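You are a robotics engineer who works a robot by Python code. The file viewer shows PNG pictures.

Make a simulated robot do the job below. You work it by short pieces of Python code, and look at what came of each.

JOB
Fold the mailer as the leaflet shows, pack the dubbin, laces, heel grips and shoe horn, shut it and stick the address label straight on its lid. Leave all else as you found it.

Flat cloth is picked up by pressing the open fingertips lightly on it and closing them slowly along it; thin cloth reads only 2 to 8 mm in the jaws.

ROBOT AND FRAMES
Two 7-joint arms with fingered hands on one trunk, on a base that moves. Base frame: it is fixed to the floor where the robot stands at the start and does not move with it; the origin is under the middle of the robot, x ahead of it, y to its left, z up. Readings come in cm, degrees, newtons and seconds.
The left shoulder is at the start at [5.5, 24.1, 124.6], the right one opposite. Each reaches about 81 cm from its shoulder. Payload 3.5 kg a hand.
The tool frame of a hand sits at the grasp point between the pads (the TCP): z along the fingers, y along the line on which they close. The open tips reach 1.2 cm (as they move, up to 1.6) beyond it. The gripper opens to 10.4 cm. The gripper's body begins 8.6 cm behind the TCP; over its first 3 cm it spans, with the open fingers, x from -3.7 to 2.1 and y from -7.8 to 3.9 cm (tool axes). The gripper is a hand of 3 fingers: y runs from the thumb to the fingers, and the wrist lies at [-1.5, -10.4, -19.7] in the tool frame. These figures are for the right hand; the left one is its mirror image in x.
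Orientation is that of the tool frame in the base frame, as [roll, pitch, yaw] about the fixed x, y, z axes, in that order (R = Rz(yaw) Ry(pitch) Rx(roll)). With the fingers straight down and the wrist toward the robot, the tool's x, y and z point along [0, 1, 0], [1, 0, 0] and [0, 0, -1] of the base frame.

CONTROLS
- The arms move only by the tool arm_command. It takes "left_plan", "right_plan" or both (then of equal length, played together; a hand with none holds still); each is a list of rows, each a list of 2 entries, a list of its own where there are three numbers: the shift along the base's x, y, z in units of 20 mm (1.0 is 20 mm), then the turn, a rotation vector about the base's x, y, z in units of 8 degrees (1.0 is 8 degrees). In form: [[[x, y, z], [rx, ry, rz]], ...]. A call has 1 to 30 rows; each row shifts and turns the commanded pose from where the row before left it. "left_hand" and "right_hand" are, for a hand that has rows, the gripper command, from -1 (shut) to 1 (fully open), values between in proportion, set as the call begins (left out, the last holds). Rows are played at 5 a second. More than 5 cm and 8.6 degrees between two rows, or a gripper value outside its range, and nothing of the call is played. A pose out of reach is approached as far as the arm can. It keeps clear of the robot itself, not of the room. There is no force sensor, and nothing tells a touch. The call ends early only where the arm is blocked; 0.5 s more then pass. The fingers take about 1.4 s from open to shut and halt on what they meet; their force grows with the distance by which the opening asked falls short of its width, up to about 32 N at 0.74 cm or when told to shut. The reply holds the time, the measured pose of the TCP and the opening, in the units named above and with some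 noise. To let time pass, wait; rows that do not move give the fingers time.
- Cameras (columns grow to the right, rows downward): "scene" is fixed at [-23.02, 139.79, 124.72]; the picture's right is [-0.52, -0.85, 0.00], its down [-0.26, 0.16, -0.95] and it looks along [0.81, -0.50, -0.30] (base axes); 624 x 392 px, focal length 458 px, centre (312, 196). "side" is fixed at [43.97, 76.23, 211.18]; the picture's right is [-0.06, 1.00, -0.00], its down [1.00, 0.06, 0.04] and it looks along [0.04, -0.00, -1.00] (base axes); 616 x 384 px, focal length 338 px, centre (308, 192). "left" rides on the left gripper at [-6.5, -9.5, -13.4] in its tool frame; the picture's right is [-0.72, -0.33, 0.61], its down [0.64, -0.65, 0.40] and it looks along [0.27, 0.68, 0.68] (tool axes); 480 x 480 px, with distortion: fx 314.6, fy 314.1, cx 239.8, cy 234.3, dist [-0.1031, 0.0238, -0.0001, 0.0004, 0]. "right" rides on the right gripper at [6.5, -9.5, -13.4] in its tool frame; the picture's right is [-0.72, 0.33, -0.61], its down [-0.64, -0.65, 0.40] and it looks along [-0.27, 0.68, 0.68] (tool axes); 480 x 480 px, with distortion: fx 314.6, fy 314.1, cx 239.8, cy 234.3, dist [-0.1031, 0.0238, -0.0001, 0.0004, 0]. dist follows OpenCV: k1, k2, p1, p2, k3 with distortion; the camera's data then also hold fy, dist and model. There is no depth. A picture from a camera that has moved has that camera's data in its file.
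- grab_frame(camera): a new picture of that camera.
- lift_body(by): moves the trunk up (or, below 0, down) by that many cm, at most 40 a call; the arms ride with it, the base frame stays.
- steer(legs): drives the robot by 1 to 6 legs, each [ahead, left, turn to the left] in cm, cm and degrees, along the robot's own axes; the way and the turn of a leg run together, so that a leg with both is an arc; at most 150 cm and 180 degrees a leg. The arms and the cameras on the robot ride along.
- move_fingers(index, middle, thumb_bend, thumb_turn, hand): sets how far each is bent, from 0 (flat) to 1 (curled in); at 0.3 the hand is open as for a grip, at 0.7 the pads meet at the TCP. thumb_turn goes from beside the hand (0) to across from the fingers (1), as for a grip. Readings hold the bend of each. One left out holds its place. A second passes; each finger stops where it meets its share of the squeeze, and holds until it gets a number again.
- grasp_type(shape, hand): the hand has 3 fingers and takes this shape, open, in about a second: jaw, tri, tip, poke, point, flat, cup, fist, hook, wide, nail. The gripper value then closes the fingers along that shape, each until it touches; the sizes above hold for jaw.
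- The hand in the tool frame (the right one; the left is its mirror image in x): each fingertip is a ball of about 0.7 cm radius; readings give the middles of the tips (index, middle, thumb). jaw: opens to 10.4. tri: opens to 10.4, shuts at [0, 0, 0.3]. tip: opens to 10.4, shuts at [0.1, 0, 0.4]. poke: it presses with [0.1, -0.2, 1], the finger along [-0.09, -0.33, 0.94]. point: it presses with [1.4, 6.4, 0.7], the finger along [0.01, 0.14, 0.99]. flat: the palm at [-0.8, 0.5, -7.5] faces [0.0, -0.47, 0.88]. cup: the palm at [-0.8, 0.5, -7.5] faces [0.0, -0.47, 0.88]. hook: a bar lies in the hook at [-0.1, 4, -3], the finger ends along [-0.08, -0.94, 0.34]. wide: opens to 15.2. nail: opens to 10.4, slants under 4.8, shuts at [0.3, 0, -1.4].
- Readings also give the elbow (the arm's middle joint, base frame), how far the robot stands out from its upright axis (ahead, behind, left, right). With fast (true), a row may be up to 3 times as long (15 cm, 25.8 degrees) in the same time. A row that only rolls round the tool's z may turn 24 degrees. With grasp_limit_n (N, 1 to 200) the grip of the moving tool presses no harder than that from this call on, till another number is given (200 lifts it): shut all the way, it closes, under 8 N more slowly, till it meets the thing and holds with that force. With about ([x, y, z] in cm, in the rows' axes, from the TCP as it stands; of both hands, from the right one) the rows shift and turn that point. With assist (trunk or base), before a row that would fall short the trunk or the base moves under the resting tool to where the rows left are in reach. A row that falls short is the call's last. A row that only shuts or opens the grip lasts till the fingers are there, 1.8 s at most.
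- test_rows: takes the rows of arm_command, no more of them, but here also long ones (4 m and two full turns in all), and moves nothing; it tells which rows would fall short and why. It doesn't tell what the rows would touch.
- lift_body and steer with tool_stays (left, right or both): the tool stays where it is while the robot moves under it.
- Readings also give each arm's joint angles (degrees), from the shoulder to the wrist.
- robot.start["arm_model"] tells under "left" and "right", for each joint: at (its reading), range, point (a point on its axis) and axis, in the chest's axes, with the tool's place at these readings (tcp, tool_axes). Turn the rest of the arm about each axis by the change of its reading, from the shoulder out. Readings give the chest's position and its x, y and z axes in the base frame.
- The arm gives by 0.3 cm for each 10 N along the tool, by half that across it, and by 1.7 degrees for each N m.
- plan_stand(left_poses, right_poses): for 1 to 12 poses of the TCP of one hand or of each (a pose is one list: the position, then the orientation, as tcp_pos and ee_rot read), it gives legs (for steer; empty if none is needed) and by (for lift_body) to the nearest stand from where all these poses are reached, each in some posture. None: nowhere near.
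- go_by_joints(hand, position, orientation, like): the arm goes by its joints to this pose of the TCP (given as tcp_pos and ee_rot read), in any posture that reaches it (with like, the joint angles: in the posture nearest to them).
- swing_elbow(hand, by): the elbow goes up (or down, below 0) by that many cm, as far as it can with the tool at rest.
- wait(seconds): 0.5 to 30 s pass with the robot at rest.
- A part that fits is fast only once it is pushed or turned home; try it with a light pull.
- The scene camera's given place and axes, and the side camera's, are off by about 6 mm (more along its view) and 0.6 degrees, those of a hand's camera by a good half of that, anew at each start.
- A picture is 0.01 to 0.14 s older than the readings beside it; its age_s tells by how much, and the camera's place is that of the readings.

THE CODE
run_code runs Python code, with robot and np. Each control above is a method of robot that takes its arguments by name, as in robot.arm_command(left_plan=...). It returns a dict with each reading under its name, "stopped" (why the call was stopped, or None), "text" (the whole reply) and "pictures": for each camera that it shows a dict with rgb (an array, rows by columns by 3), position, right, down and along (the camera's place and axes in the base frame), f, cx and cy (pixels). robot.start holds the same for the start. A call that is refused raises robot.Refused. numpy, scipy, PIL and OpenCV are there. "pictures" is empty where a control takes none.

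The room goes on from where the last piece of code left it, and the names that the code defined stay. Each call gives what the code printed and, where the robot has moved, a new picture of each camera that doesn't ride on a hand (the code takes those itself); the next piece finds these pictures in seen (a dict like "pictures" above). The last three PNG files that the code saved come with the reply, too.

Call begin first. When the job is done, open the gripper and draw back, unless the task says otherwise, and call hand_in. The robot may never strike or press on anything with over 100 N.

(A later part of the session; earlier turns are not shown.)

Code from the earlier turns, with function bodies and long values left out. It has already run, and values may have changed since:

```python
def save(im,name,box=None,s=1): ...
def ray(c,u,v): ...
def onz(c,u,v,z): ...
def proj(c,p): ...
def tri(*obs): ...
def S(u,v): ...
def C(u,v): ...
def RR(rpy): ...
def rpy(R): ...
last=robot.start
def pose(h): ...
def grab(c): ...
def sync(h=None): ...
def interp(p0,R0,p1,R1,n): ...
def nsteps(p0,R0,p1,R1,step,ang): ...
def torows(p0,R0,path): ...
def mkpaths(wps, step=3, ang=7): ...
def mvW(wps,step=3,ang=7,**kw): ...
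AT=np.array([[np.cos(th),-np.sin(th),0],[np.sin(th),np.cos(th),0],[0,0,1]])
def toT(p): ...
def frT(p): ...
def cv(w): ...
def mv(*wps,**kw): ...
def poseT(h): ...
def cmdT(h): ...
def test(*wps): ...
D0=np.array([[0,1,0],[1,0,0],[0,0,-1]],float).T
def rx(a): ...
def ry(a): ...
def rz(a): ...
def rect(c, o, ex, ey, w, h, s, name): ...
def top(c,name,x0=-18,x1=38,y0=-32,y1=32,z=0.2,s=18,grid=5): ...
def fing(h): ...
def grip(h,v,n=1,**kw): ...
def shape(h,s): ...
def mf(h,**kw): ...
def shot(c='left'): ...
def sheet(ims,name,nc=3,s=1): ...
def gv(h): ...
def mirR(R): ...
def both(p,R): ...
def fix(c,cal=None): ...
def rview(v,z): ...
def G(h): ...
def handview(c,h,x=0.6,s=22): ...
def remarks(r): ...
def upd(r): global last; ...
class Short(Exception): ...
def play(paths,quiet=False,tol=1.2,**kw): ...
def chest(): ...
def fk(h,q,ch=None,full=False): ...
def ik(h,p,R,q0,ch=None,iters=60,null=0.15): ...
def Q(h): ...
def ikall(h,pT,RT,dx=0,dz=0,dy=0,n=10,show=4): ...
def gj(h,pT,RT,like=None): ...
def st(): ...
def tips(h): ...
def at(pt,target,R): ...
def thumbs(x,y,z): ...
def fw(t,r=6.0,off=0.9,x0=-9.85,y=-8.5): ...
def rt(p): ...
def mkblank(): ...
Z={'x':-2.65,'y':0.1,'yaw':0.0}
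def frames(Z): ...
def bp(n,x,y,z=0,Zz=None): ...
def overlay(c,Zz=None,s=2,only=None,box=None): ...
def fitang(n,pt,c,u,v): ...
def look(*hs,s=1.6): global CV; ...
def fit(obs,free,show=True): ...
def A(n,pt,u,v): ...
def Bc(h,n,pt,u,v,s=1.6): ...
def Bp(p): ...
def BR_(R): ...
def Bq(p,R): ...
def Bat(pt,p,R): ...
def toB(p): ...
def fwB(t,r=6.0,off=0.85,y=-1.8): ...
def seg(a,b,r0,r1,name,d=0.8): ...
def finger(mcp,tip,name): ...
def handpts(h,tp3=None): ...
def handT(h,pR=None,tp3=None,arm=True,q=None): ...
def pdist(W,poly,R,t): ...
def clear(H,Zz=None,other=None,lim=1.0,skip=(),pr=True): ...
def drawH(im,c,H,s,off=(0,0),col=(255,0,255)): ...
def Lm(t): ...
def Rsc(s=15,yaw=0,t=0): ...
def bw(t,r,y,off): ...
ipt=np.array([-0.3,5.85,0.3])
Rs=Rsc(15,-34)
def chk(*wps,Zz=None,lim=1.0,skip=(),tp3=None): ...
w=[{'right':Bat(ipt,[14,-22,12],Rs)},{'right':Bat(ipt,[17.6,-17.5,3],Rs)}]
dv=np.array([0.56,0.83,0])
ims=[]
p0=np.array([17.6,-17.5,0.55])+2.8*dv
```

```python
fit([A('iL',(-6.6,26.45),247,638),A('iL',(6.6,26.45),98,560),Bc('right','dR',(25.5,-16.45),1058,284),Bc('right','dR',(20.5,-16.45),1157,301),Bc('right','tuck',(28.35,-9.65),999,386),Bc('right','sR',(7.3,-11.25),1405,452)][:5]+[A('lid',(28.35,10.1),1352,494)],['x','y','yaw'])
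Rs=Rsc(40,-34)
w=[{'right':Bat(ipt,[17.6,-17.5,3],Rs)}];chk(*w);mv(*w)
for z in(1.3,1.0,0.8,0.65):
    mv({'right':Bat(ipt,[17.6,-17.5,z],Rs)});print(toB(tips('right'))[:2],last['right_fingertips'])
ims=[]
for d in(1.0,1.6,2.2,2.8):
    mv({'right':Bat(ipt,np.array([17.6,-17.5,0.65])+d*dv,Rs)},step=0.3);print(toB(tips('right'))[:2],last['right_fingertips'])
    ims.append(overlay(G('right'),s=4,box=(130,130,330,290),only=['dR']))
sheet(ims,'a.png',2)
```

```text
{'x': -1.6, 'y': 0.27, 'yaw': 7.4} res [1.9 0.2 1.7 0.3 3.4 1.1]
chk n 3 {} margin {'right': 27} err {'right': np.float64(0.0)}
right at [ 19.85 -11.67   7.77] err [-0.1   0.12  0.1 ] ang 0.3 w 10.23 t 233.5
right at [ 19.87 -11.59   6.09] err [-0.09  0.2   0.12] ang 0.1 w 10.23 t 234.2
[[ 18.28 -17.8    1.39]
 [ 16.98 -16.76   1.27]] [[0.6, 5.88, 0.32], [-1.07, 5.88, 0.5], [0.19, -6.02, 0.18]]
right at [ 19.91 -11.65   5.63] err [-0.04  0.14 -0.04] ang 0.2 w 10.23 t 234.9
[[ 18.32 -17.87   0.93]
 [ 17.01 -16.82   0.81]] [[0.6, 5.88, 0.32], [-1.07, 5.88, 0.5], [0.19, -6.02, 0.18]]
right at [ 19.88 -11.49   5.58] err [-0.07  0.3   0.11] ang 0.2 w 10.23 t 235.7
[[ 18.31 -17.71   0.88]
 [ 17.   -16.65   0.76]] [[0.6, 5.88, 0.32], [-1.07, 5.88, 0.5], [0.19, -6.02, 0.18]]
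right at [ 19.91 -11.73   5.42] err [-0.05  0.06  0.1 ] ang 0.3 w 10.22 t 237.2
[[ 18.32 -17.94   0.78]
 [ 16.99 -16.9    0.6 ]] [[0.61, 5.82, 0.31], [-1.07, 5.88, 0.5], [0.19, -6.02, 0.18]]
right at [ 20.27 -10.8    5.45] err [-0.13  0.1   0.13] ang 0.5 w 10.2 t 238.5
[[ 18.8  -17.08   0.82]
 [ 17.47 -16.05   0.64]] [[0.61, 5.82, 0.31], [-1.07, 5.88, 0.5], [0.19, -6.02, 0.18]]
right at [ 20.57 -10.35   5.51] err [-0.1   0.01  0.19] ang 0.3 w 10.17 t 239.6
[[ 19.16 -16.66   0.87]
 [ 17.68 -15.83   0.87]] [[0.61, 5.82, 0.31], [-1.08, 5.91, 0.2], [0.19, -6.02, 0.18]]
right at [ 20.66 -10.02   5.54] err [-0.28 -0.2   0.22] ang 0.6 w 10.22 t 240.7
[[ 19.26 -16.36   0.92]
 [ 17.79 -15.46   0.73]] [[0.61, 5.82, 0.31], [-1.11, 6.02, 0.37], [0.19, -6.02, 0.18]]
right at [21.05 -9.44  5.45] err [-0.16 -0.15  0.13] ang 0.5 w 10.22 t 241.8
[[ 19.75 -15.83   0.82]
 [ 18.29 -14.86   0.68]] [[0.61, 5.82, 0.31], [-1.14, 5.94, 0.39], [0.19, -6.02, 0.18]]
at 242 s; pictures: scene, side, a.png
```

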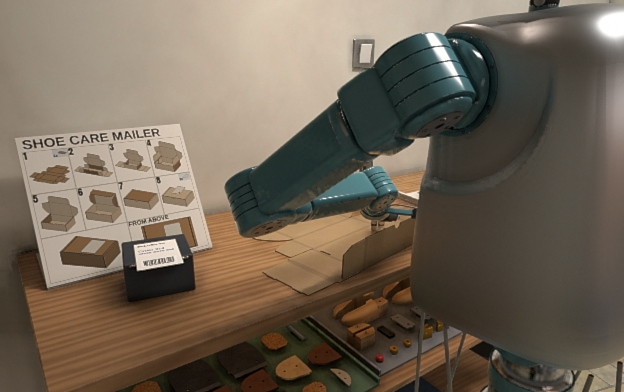

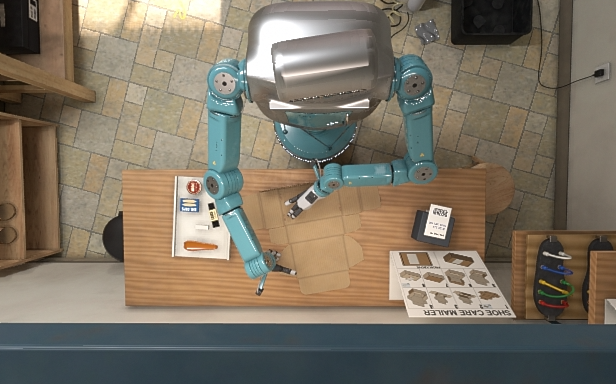

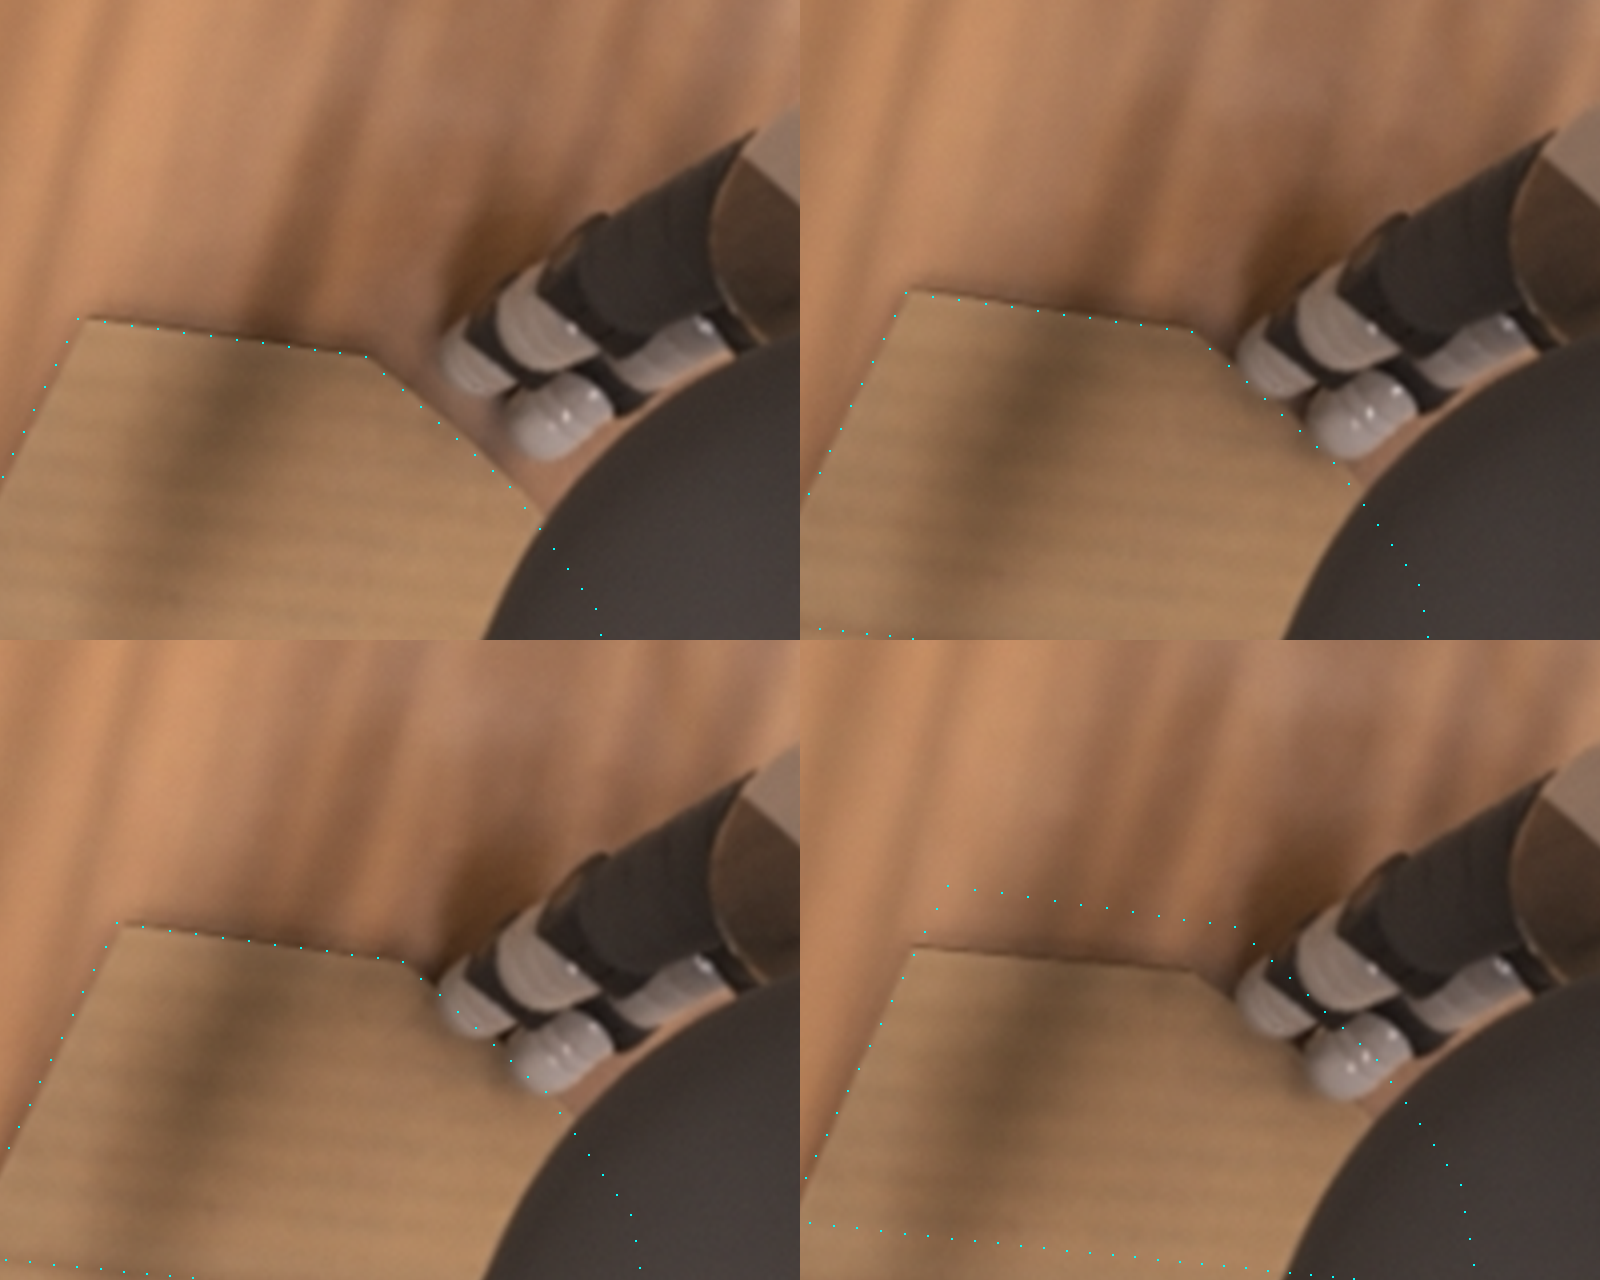

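```python
p0=np.array([17.6,-17.5,0.65])+2.8*dv
mv({'right':Bat(ipt,p0+[0,0.0,2.0],Rs)},step=0.3);print(toB(tips('right'))[:2],last['right_fingertips'])
look('left','right')
```

```text
right at [21.14 -9.31  7.41] err [-0.07 -0.02  0.09] ang 0.2 w 10.16 t 243.7
[[ 19.86 -15.68   2.76]
 [ 18.4  -14.71   2.61]] [[0.61, 5.82, 0.31], [-1.14, 5.94, 0.39], [0.19, -6.02, 0.18]]
at 244 s; pictures: scene, side, a.png, b.png
```

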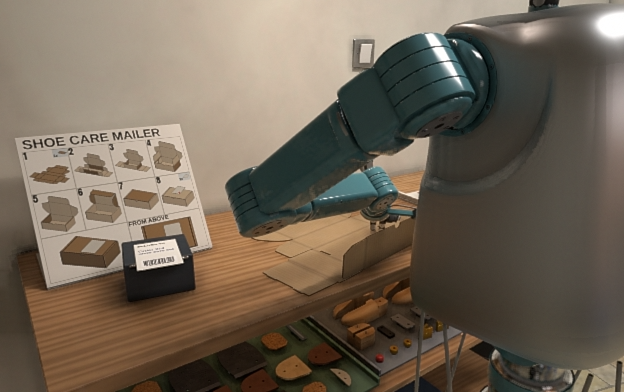

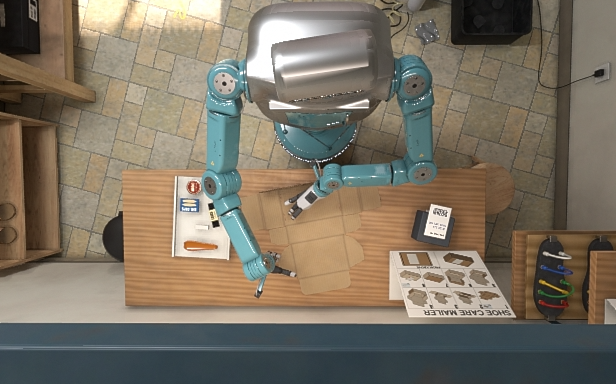

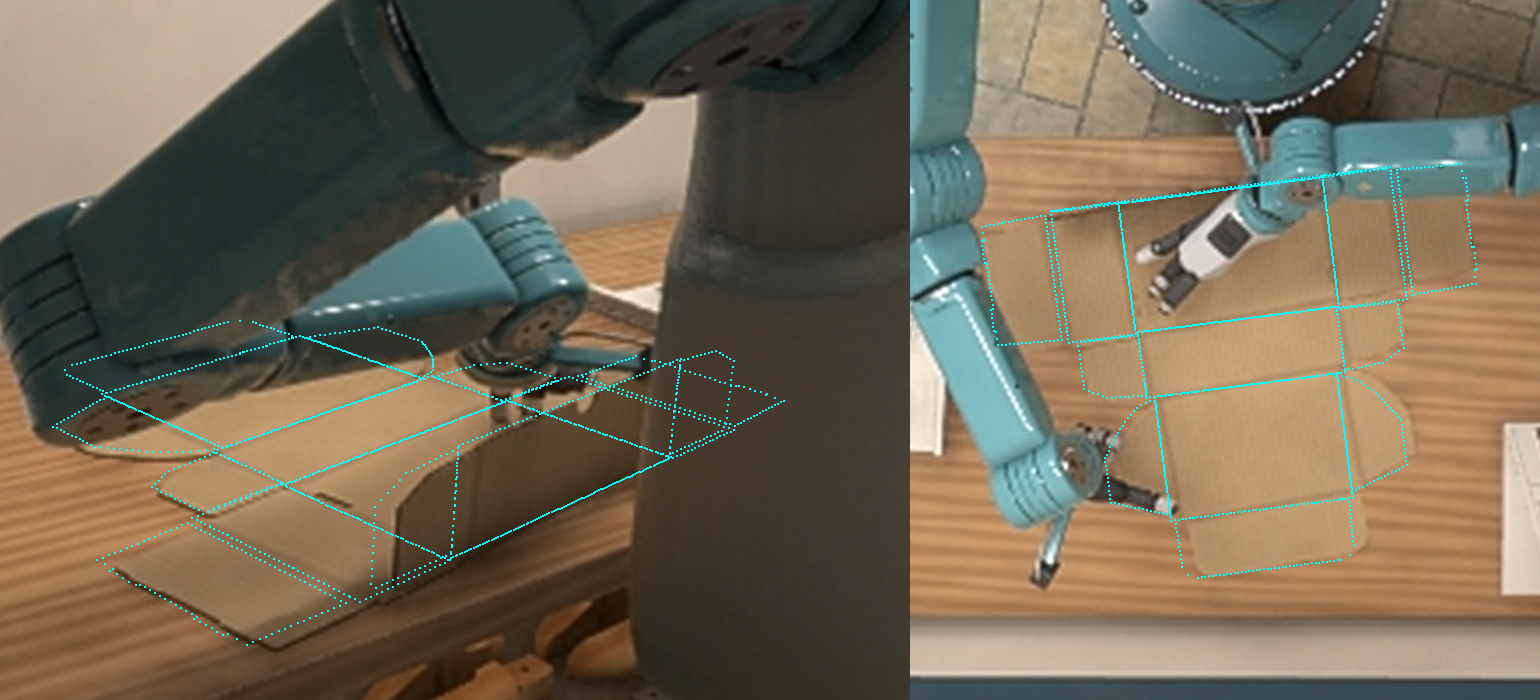

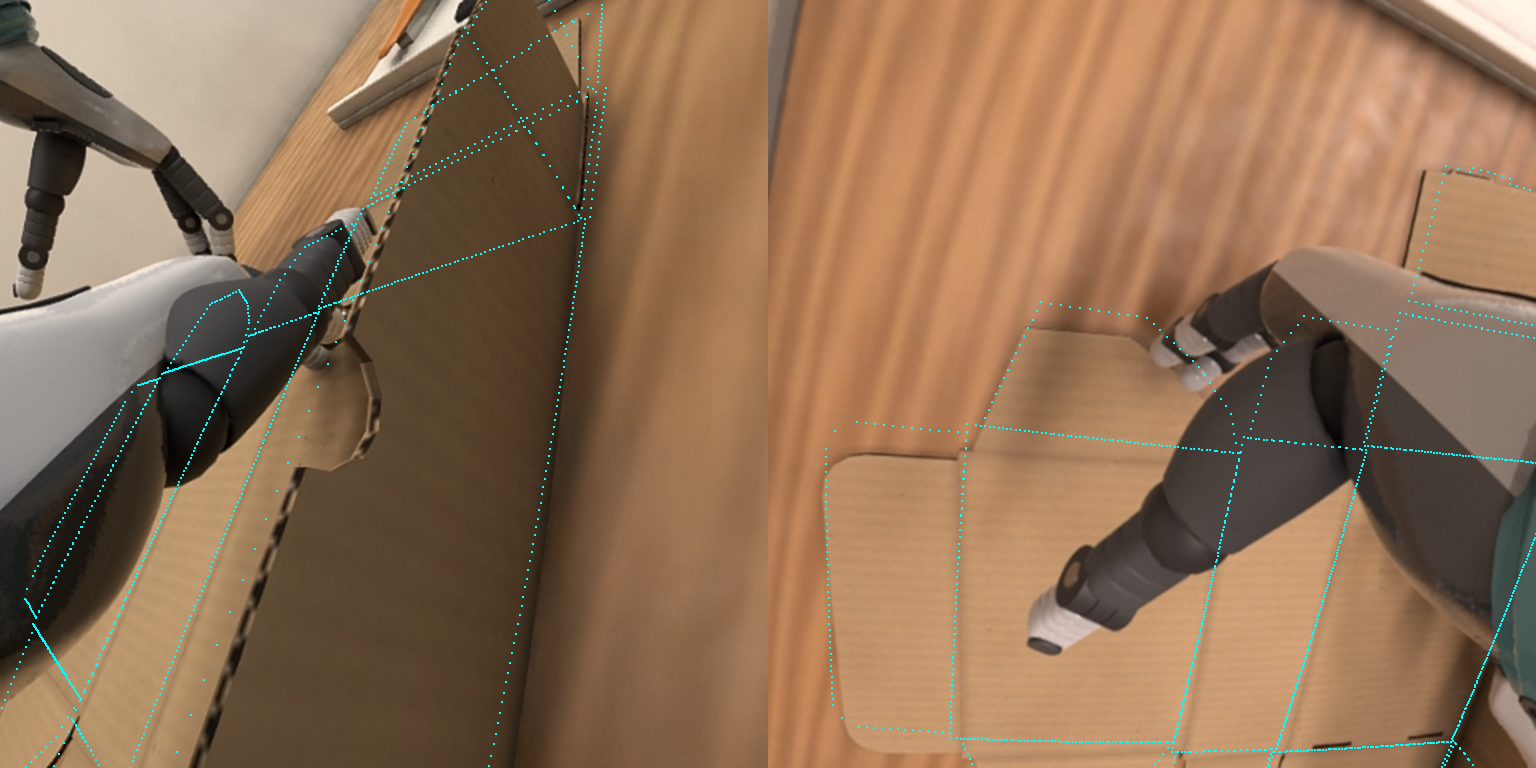

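```python
mv({'right':Bat(ipt,[14,-23,6],Rsc(15,-20))},{'left':(cmdT('left')[0]+[0,0,11],None)})
shape('left','jaw');grip('left',0,5);print(fing('left'))
mv({'left':([-7,8,15],rz(-20)@D0)})
Z['yaw']=10.5;look('left','right')
```

```text
left at [-2.4  -2.22 10.07] err [-0.2   0.15 -0.16] ang 0.2 w 4.21 t 246.6
right at [ 15.81 -19.33  11.68] err [-0.    0.28 -0.05] ang 0.3 w 10.16 t 246.6
('jaw', 5.14, [0.5, 0.5, 0.51, 1.0], [[-0.57, 3.28, 0.41], [1.11, 3.26, 0.39], [-0.03, -3.26, 0.23]])
left at [-7.28  8.17 15.16] err [-0.28  0.17  0.16] ang 0.4 w 5.14 t 251.7
at 252 s; pictures: scene, side, a.png, b.png
```

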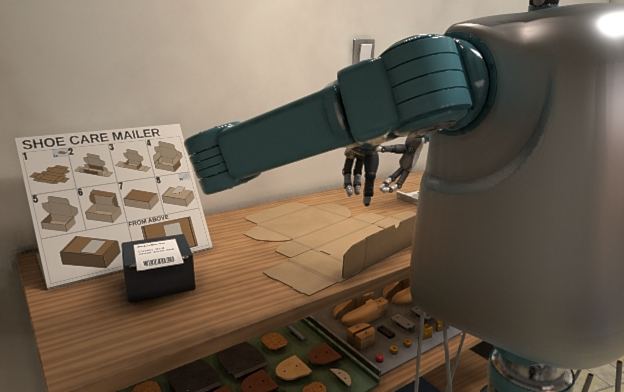

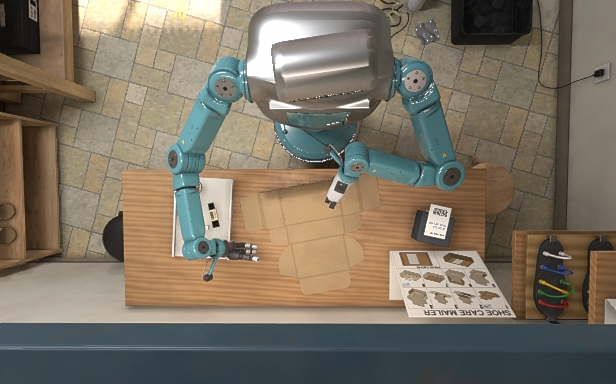

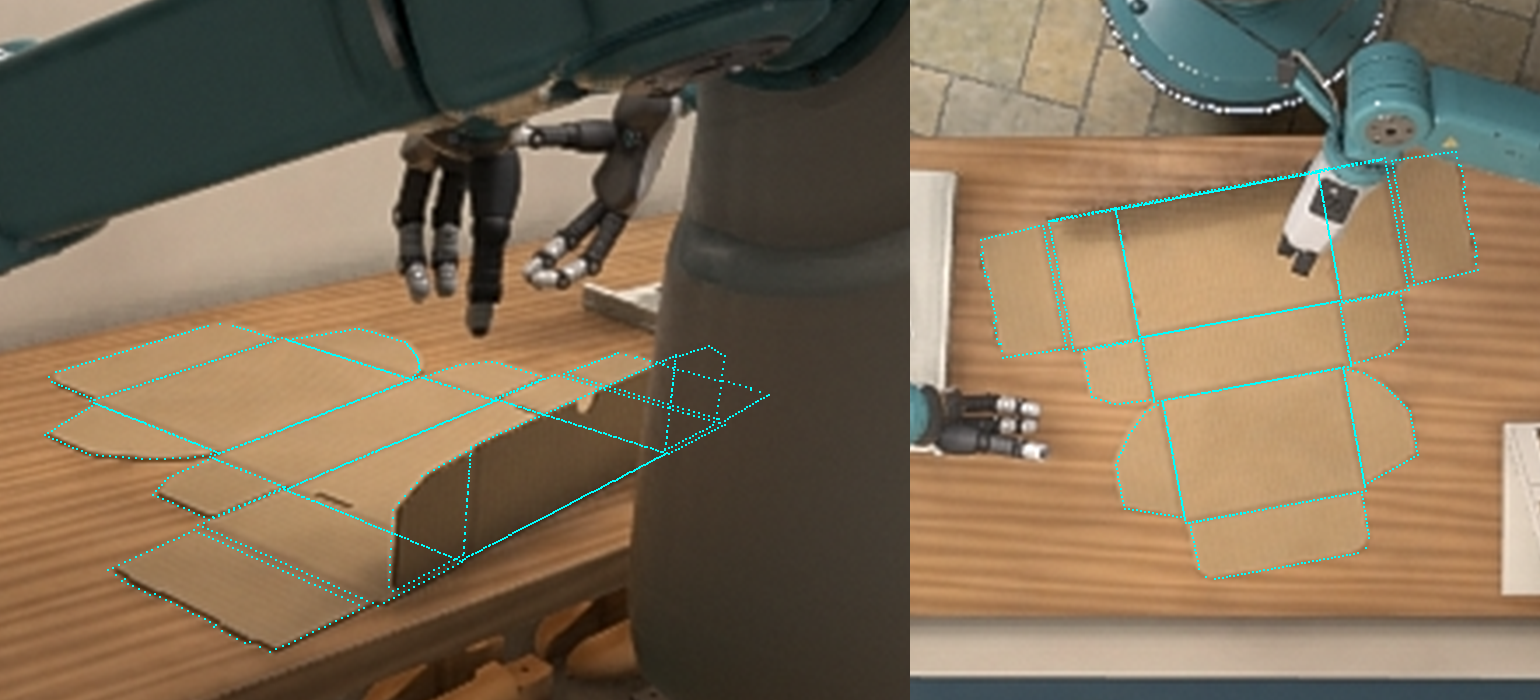

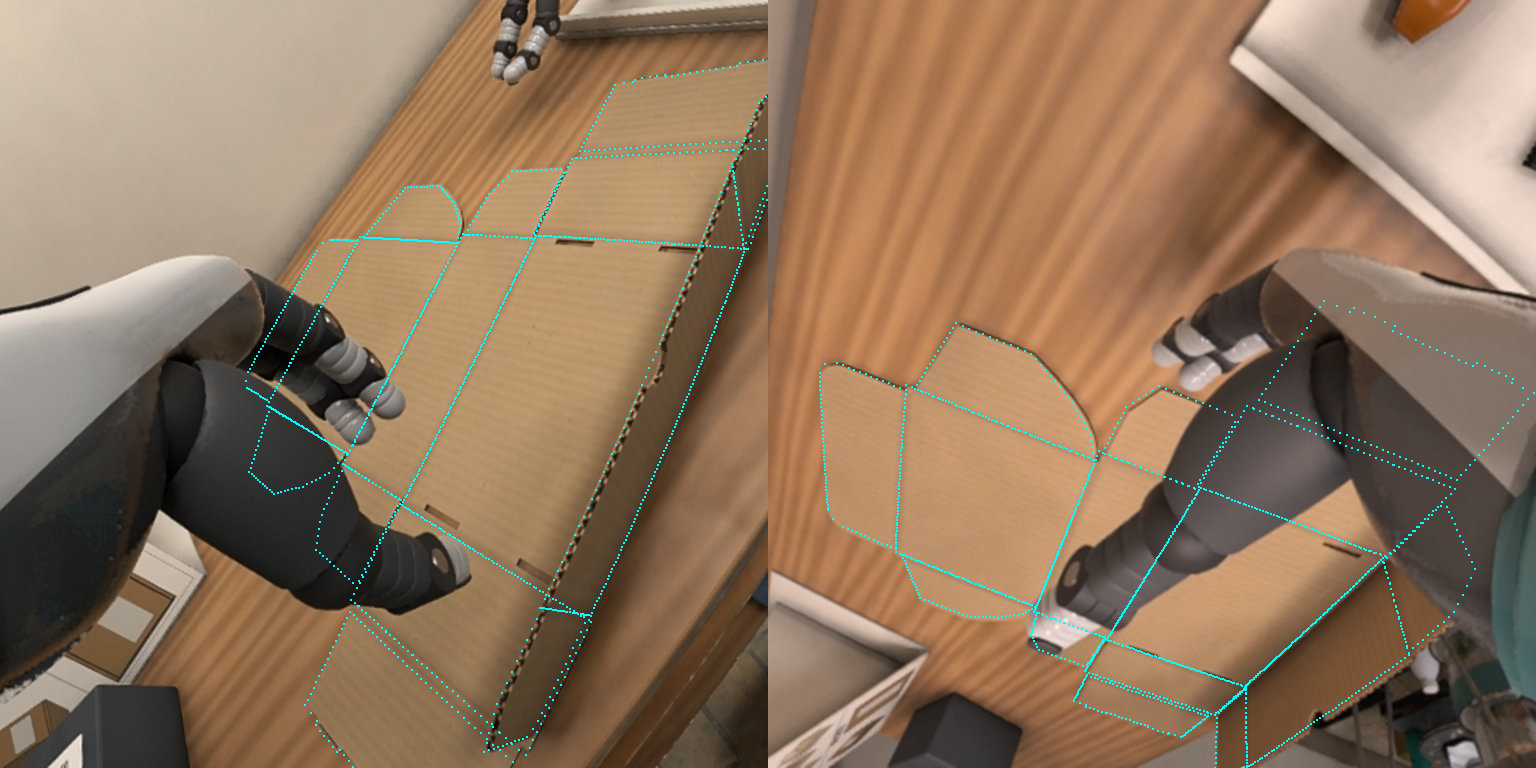

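```python
Z['x']=-1.65
Rg=D0
w=[{'left':Bq([-7.25,0.3,11],Rg)},{'left':Bq([-7.25,0.3,4.0],Rg)}]
test(*w);chk(*w)
mv(*w)
grip('left',-1,grasp_limit_n=20);print(fing('left'));print(toB(tips('left')))
look('left')
```

```text
every row is in reach
left fingertips at the last pose, as now bent (base frame): [[49.0, 75.1, 85.6], [48.6, 76.8, 85.6], [42.5, 74.1, 85.7]]
chk n 7 {} margin {'left': 0} err {'left': np.float64(0.0)}
left at [-8.84 -0.59  4.01] err [-0.    0.17  0.01] ang 0.4 w 5.14 t 253.7
('jaw', 0.0, [0.7, 0.7, 0.7, 1.0], [[-0.56, 0.54, 0.34], [1.14, 0.6, 0.48], [0.03, -0.67, 0.31]])
[[-6.71 -0.09  3.72]
 [-6.65  1.61  3.59]
 [-7.92  0.5   3.75]]
at 256 s; pictures: scene, side, a.png, b.png
```

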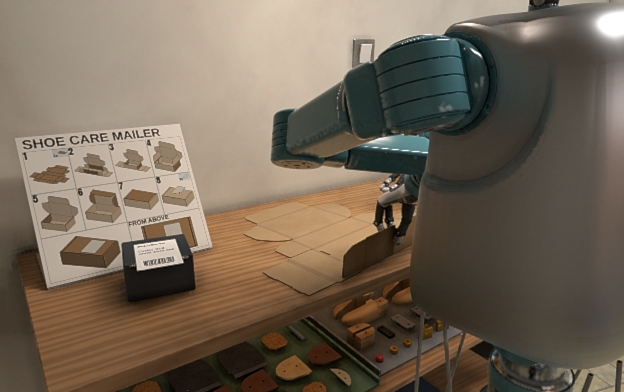

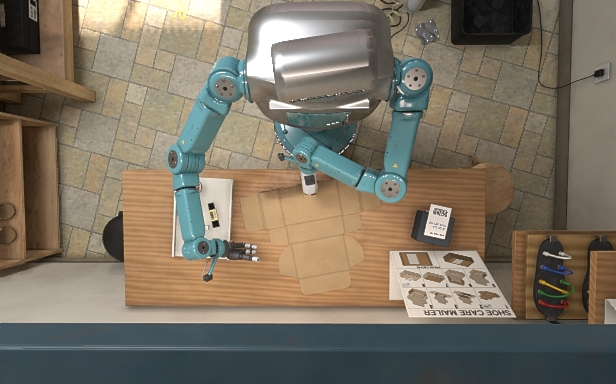

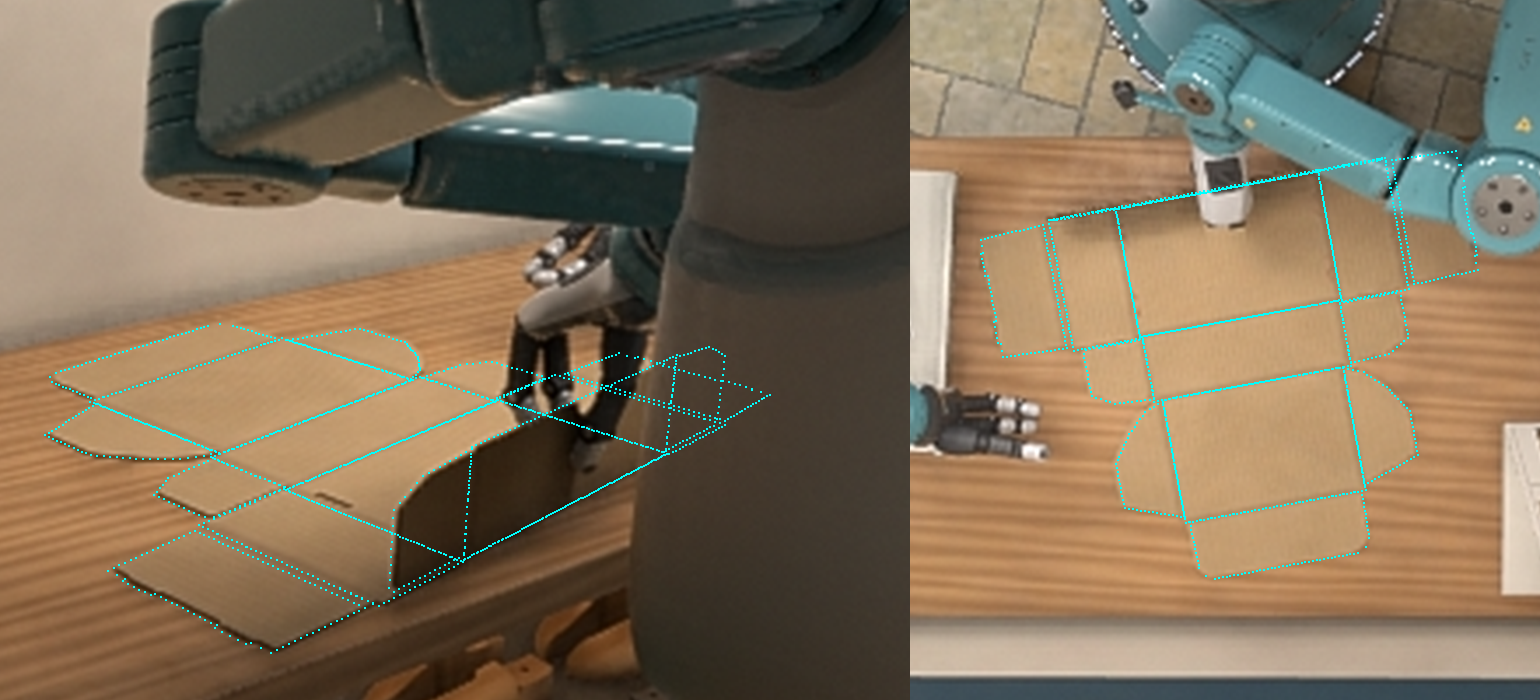

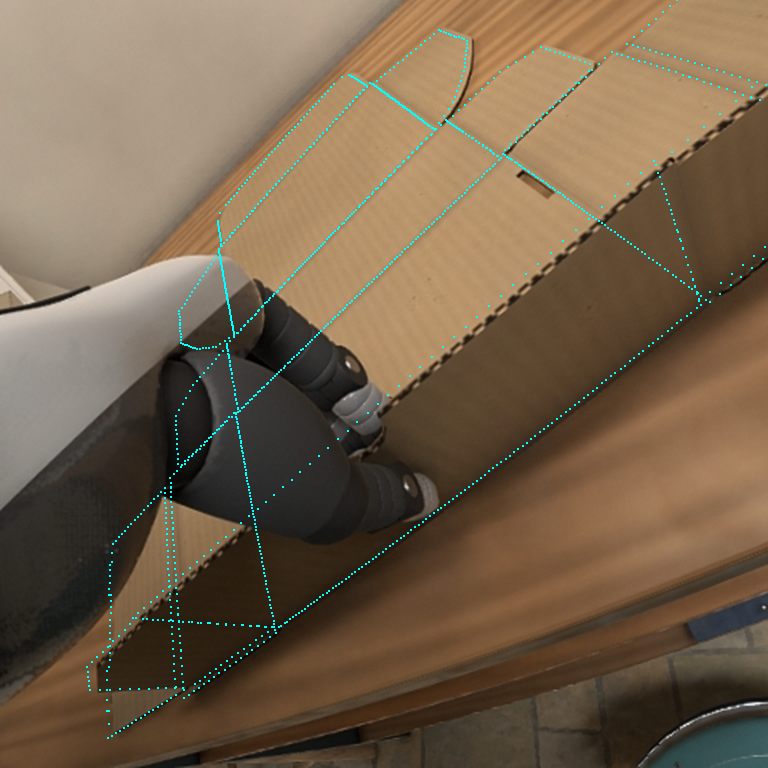

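```python
gp=np.array([-7.25,0.3,4.0])
def hold(x,y,yaw,z=0,pitch=0):
    R=rz(yaw)@ry(pitch);return {'left':(np.array([x,y,z])+R@gp,R@Rg)}
mv(hold(-1.65,0.27,10.5,0.4),hold(-2,1.5,0,0.5),step=0.6,ang=1.5)
mv(hold(-2,1.5,0,6.5,-6),step=0.8,ang=2)
Z.update(x=-2,y=1.5,yaw=0,z=5.5,pitch=0);look('left','right');print(Q('left'))
```

```text
left at [-9.4   1.89  4.46] err [-0.15  0.09 -0.04] ang 0.2 w 0.0 t 258.1
REM: ["left hand out of reach, approached as far as the arm can: row 2 (row 2: the arm would meet the robot's body; short by 0.4 cm and 0.0 degrees)"]
left at [-9.47  1.85  5.53] err [ 0.16  0.05 -4.19] ang 4.8 w 0.0 t 258.9
Traceback (most recent call last):
  File "code53", line 6, in <module>
    mv(hold(-2,1.5,0,6.5,-6),step=0.8,ang=2)
    ~~^^^^^^^^^^^^^^^^^^^^^^^^^^^^^^^^^^^^^^
  File "code5", line 51, in mv
    def mv(*wps,**kw): return mvW([cv(w) for w in wps],**kw)
                              ~~~^^^^^^^^^^^^^^^^^^^^^^^^^^^
  File "code5", line 43, in mvW
    def mvW(wps,step=3,ang=7,**kw): return play(mkpaths(wps,step,ang),**kw)
                                           ~~~~^^^^^^^^^^^^^^^^^^^^^^^^^^^^
  File "code13", line 28, in play
    raise Short('fell short')
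Short: fell short
at 259 s; pictures: scene, side
```

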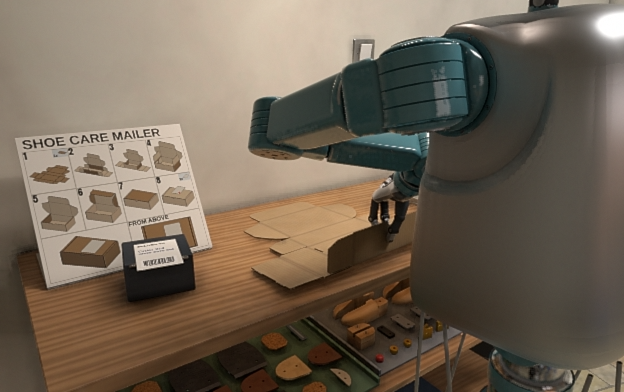

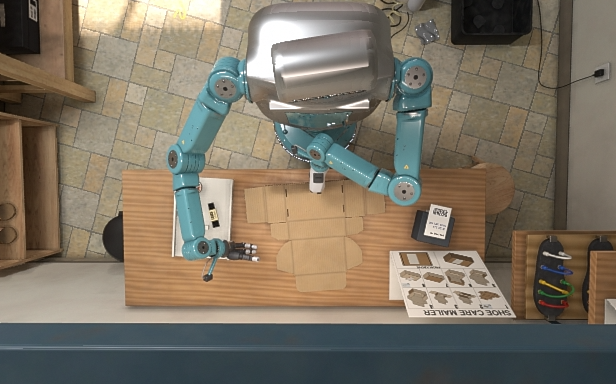

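```python
upd(robot.steer(legs=[[-4,0,0]],tool_stays='both'));sync();st()
w=hold(-1.5,1.5,-2,6.5,-5);test(w)
mv(w,step=0.8,ang=2)
Z.update(x=-1.5,y=1.5,yaw=2,z=5.0,pitch=0);look('left','right');print(Q('left'))
```

```text
base [6.85, 76.17, 3.3] chest [-43.23   2.56  39.41] [-30.7, 44.7]
left [-9.5   1.83  5.58] [  84.3    9.8 -108.7  119.2   33.6  -95.1  115.6] elbow [-11.94  29.13  31.69]
right [ 15.82 -19.27  11.63] [ 64.4  30.5 -37.8  50.1  83.4 -83.3 106.8] elbow [-17.31 -35.29  26.57]
every row is in reach
left fingertips at the last pose, as now bent (base frame): [[46.0, 77.0, 91.5], [46.0, 78.8, 91.5], [44.8, 77.7, 91.5]]
left at [-8.99  2.2   9.94] err [0.07 0.14 0.09] ang 0.3 w 0.0 t 262.0
[  88.3   11.2 -105.4  124.4   35.   -98.7  113.7]
at 262 s; pictures: scene, side, a.png, b.png
```

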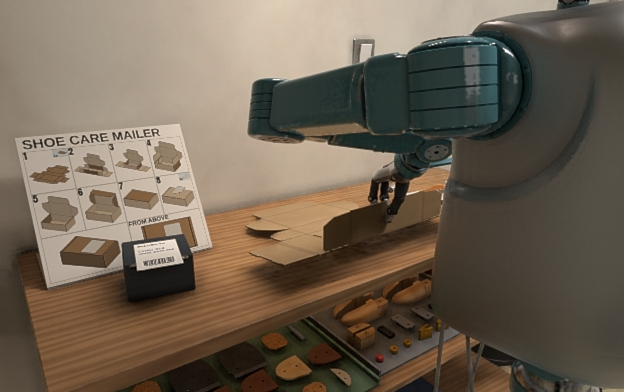

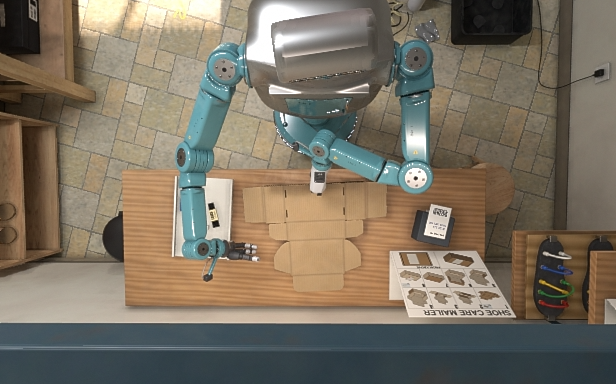

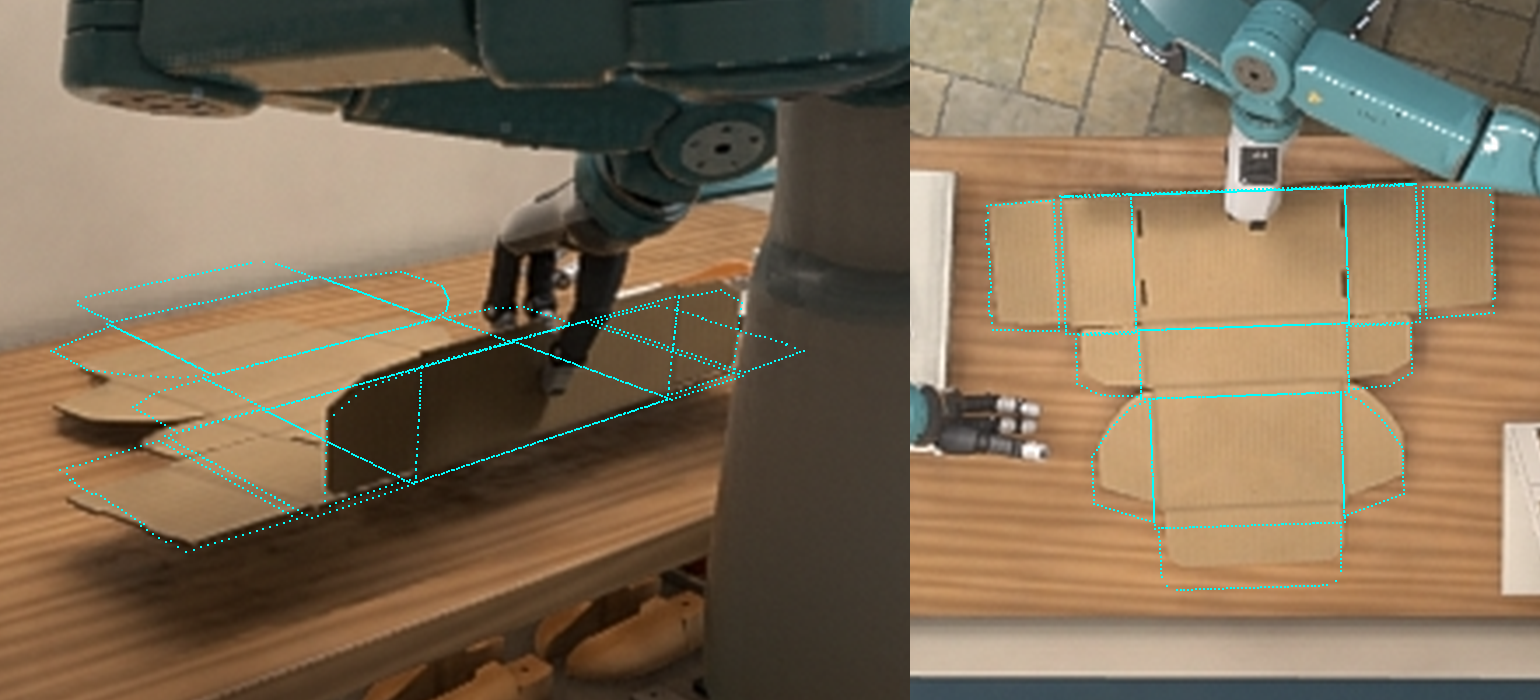

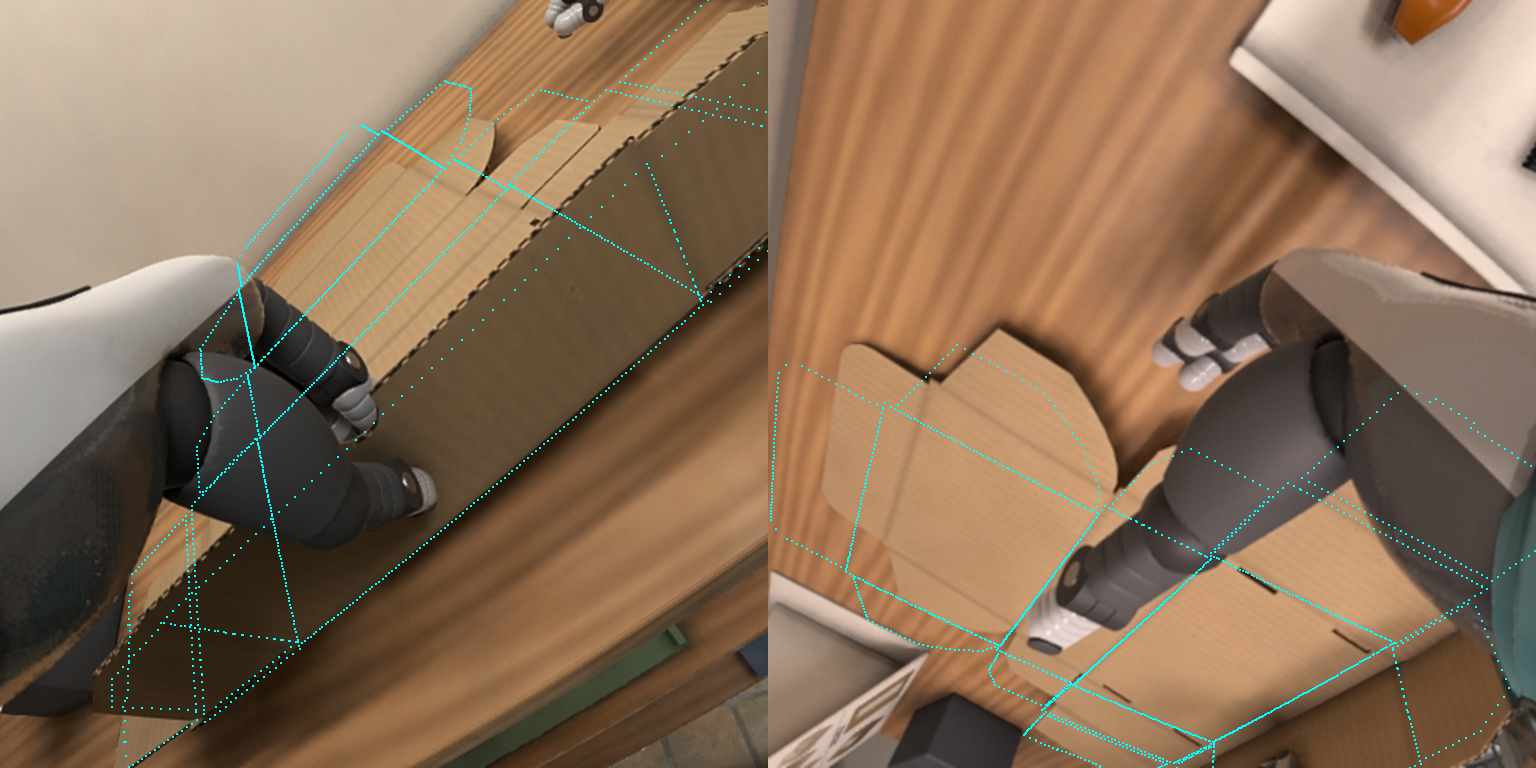

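```python
Z.update(z=4.5,pitch=7)
fit([A('iL',(-6.6,26.45),190,545),A('iL',(6.6,26.45),67,500),A('dL',(25.5,16.45),53,408),Bc('right','dR',(25.5,-16.45),1000,328),Bc('right','dR',(20.5,-16.45),1075,374),Bc('right','tuck',(28.35,-9.65),930,378),Bc('right','lid',(14.45,-10.1),1115,492),
 Bc('left','eBR',(12.6,-17.7),556,120),Bc('left','eBR',(7.65,-17.5),598,125),Bc('left','F',(-14.35,-11),634,138),Bc('left','F',(-7.15,-11),701,294),A('iR',(-6.6,-26.45),987,205),A('iR',(6.6,-26.45),996,324),A('iL',(6.6,26.45),1495,306),A('tuck',(35.05,0),1255,563)],['x','y','yaw','z','pitch','roll','F','B'])
for n,p in(('dR',(20.5,-16.45)),('dR',(17.5,-14.4)),('lid',(14.45,-10.1)),('eBR',(12.6,-17.7)),('eBR',(7.5,-17.7)),('tuck',(35,0))): print(n,bp(n,*p))
look('left','right')
```

```text
{'x': -2.08, 'y': 1.66, 'yaw': 2.35, 'z': 4.86, 'pitch': 9.97, 'roll': -0.51, 'F': 78.93, 'B': 2.06} res [0.5 0.4 1.  2.2 1.8 2.4 1.8 1.4 1.  0.1 0.4 0.6 0.2 1.2 0.2]
dR [ 18.87 -13.94   1.93]
dR [ 15.81 -12.01   2.32]
lid [12.61 -7.84  2.71]
eBR [ 11.1  -15.51   3.03]
eBR [  6.06 -15.72   3.73]
tuck [32.52  3.09 -0.21]
at 262 s; pictures: a.png, b.png
```

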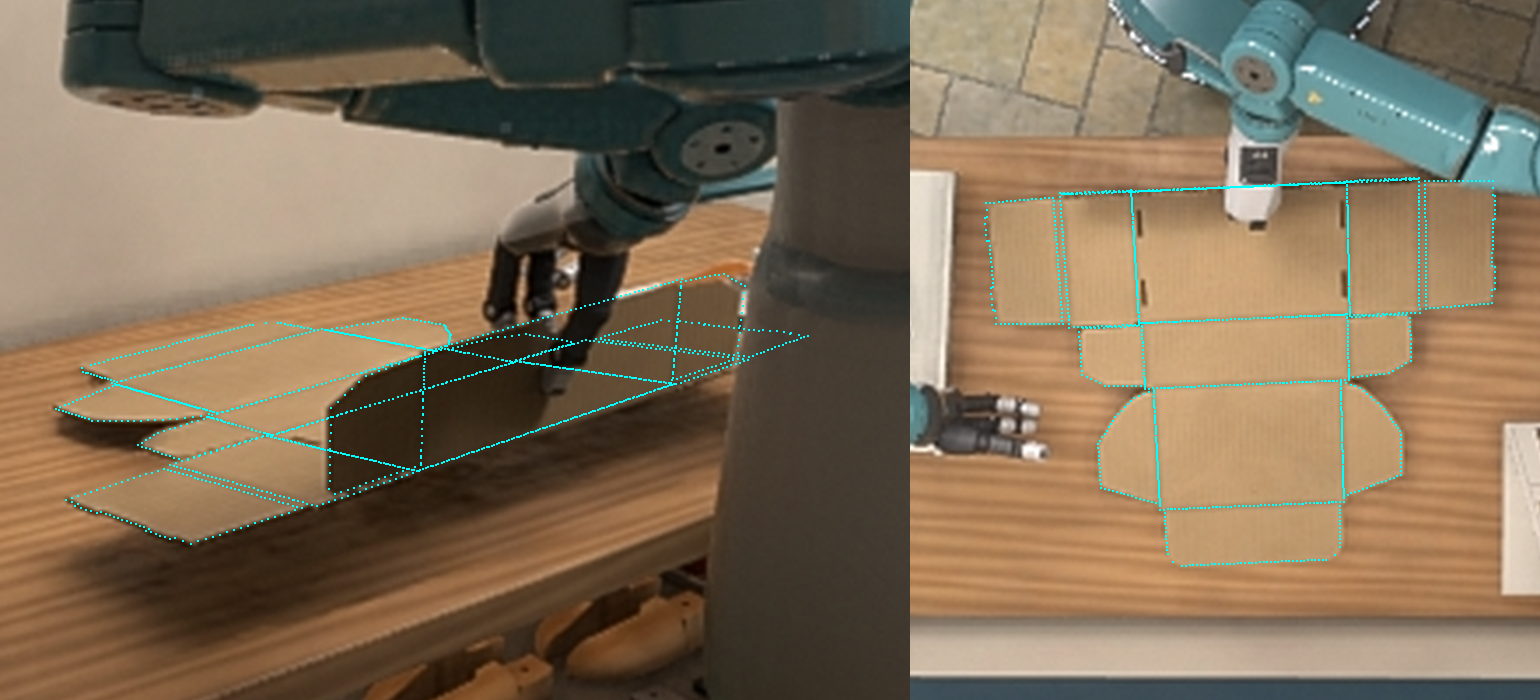

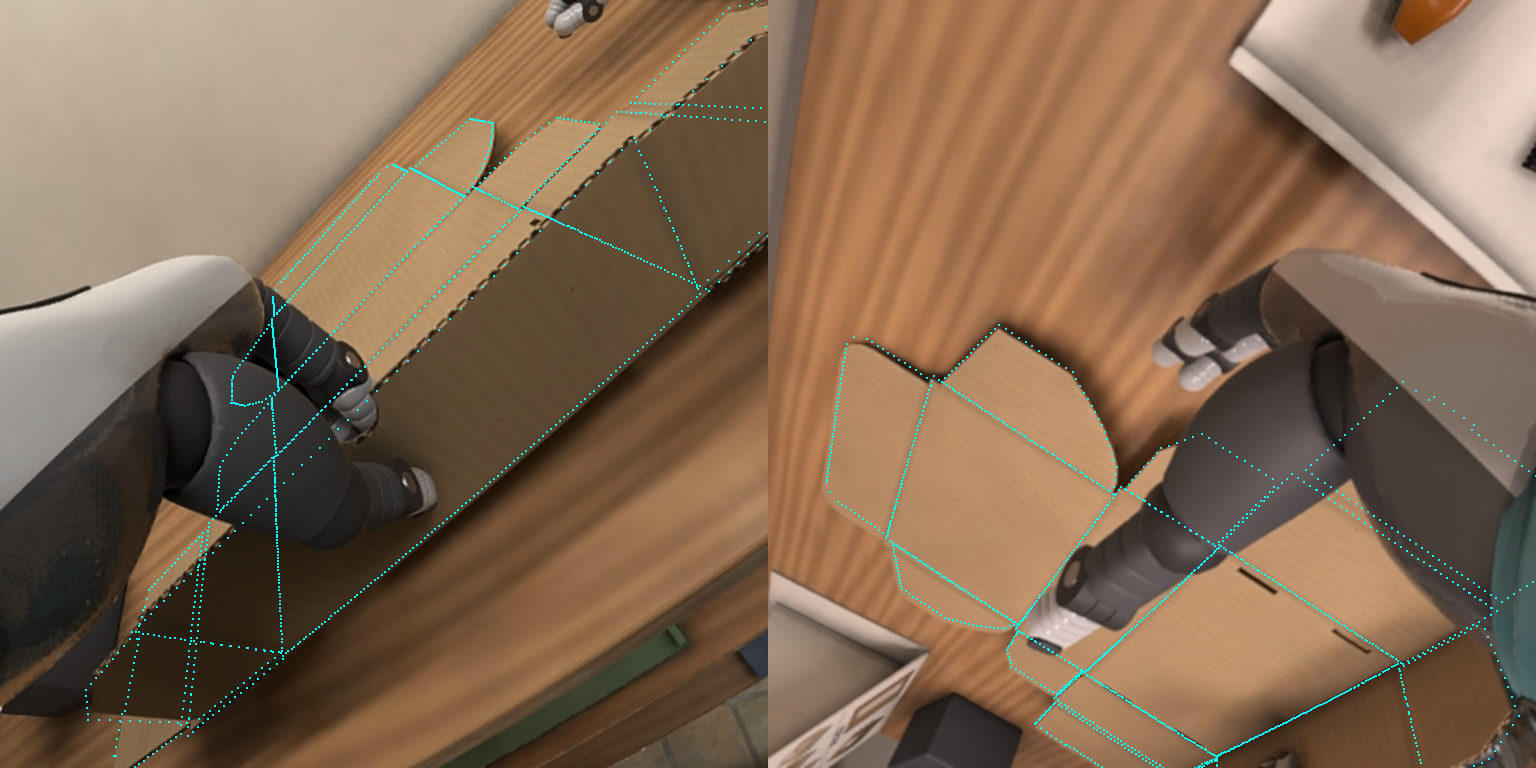

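```python
w=hold(-1.2,1.5,-2,9.5,-5);test(w);mv(w,step=0.8,ang=2)
Z.update(z=7.3,pitch=14.2,x=-2.1,B=2.5)
Rs=Rsc(12,-22)
w=[{'right':at(ipt,[12.5,-19,1.5],Rs)},{'right':at(ipt,[16.0,-10.2,1.4],Rs)}]
chk(*w);test(*w)
mv(w[0]);look('left','right')
```

```text
every row is in reach
left fingertips at the last pose, as now bent (base frame): [[46.4, 77.0, 94.5], [46.3, 78.8, 94.5], [45.2, 77.7, 94.5]]
left at [-8.73  2.08 12.96] err [0.02 0.01 0.11] ang 0.3 w 0.0 t 263.2
chk n 6 {'r:idx2/dR': (0.1, 5), 'r:idx1/dR': (0.3, 5), 'r:mid1/eBR': (0.5, 5), 'r:midT/table': (0.6, 5), 'r:mid2/dR': (0.6, 5), 'r:idxT/dR': (0.6, 5), 'r:idxT/table': (0.7, 5), 'r:palm/eBR': (0.7, 5), 'r:mid1/dR': (0.9, 5)} margin {'right': 38} err {'right': np.float64(0.0)}
every row is in reach
right fingertips at the last pose, as now bent (base frame): [[72.0, 66.6, 83.5], [70.4, 67.1, 83.4], [72.3, 68.9, 95.1]]
right at [ 13.27 -18.45   7.45] err [ 0.15 -0.2   0.17] ang 0.2 w 10.16 t 264.1
at 264 s; pictures: scene, side, a.png, b.png
```

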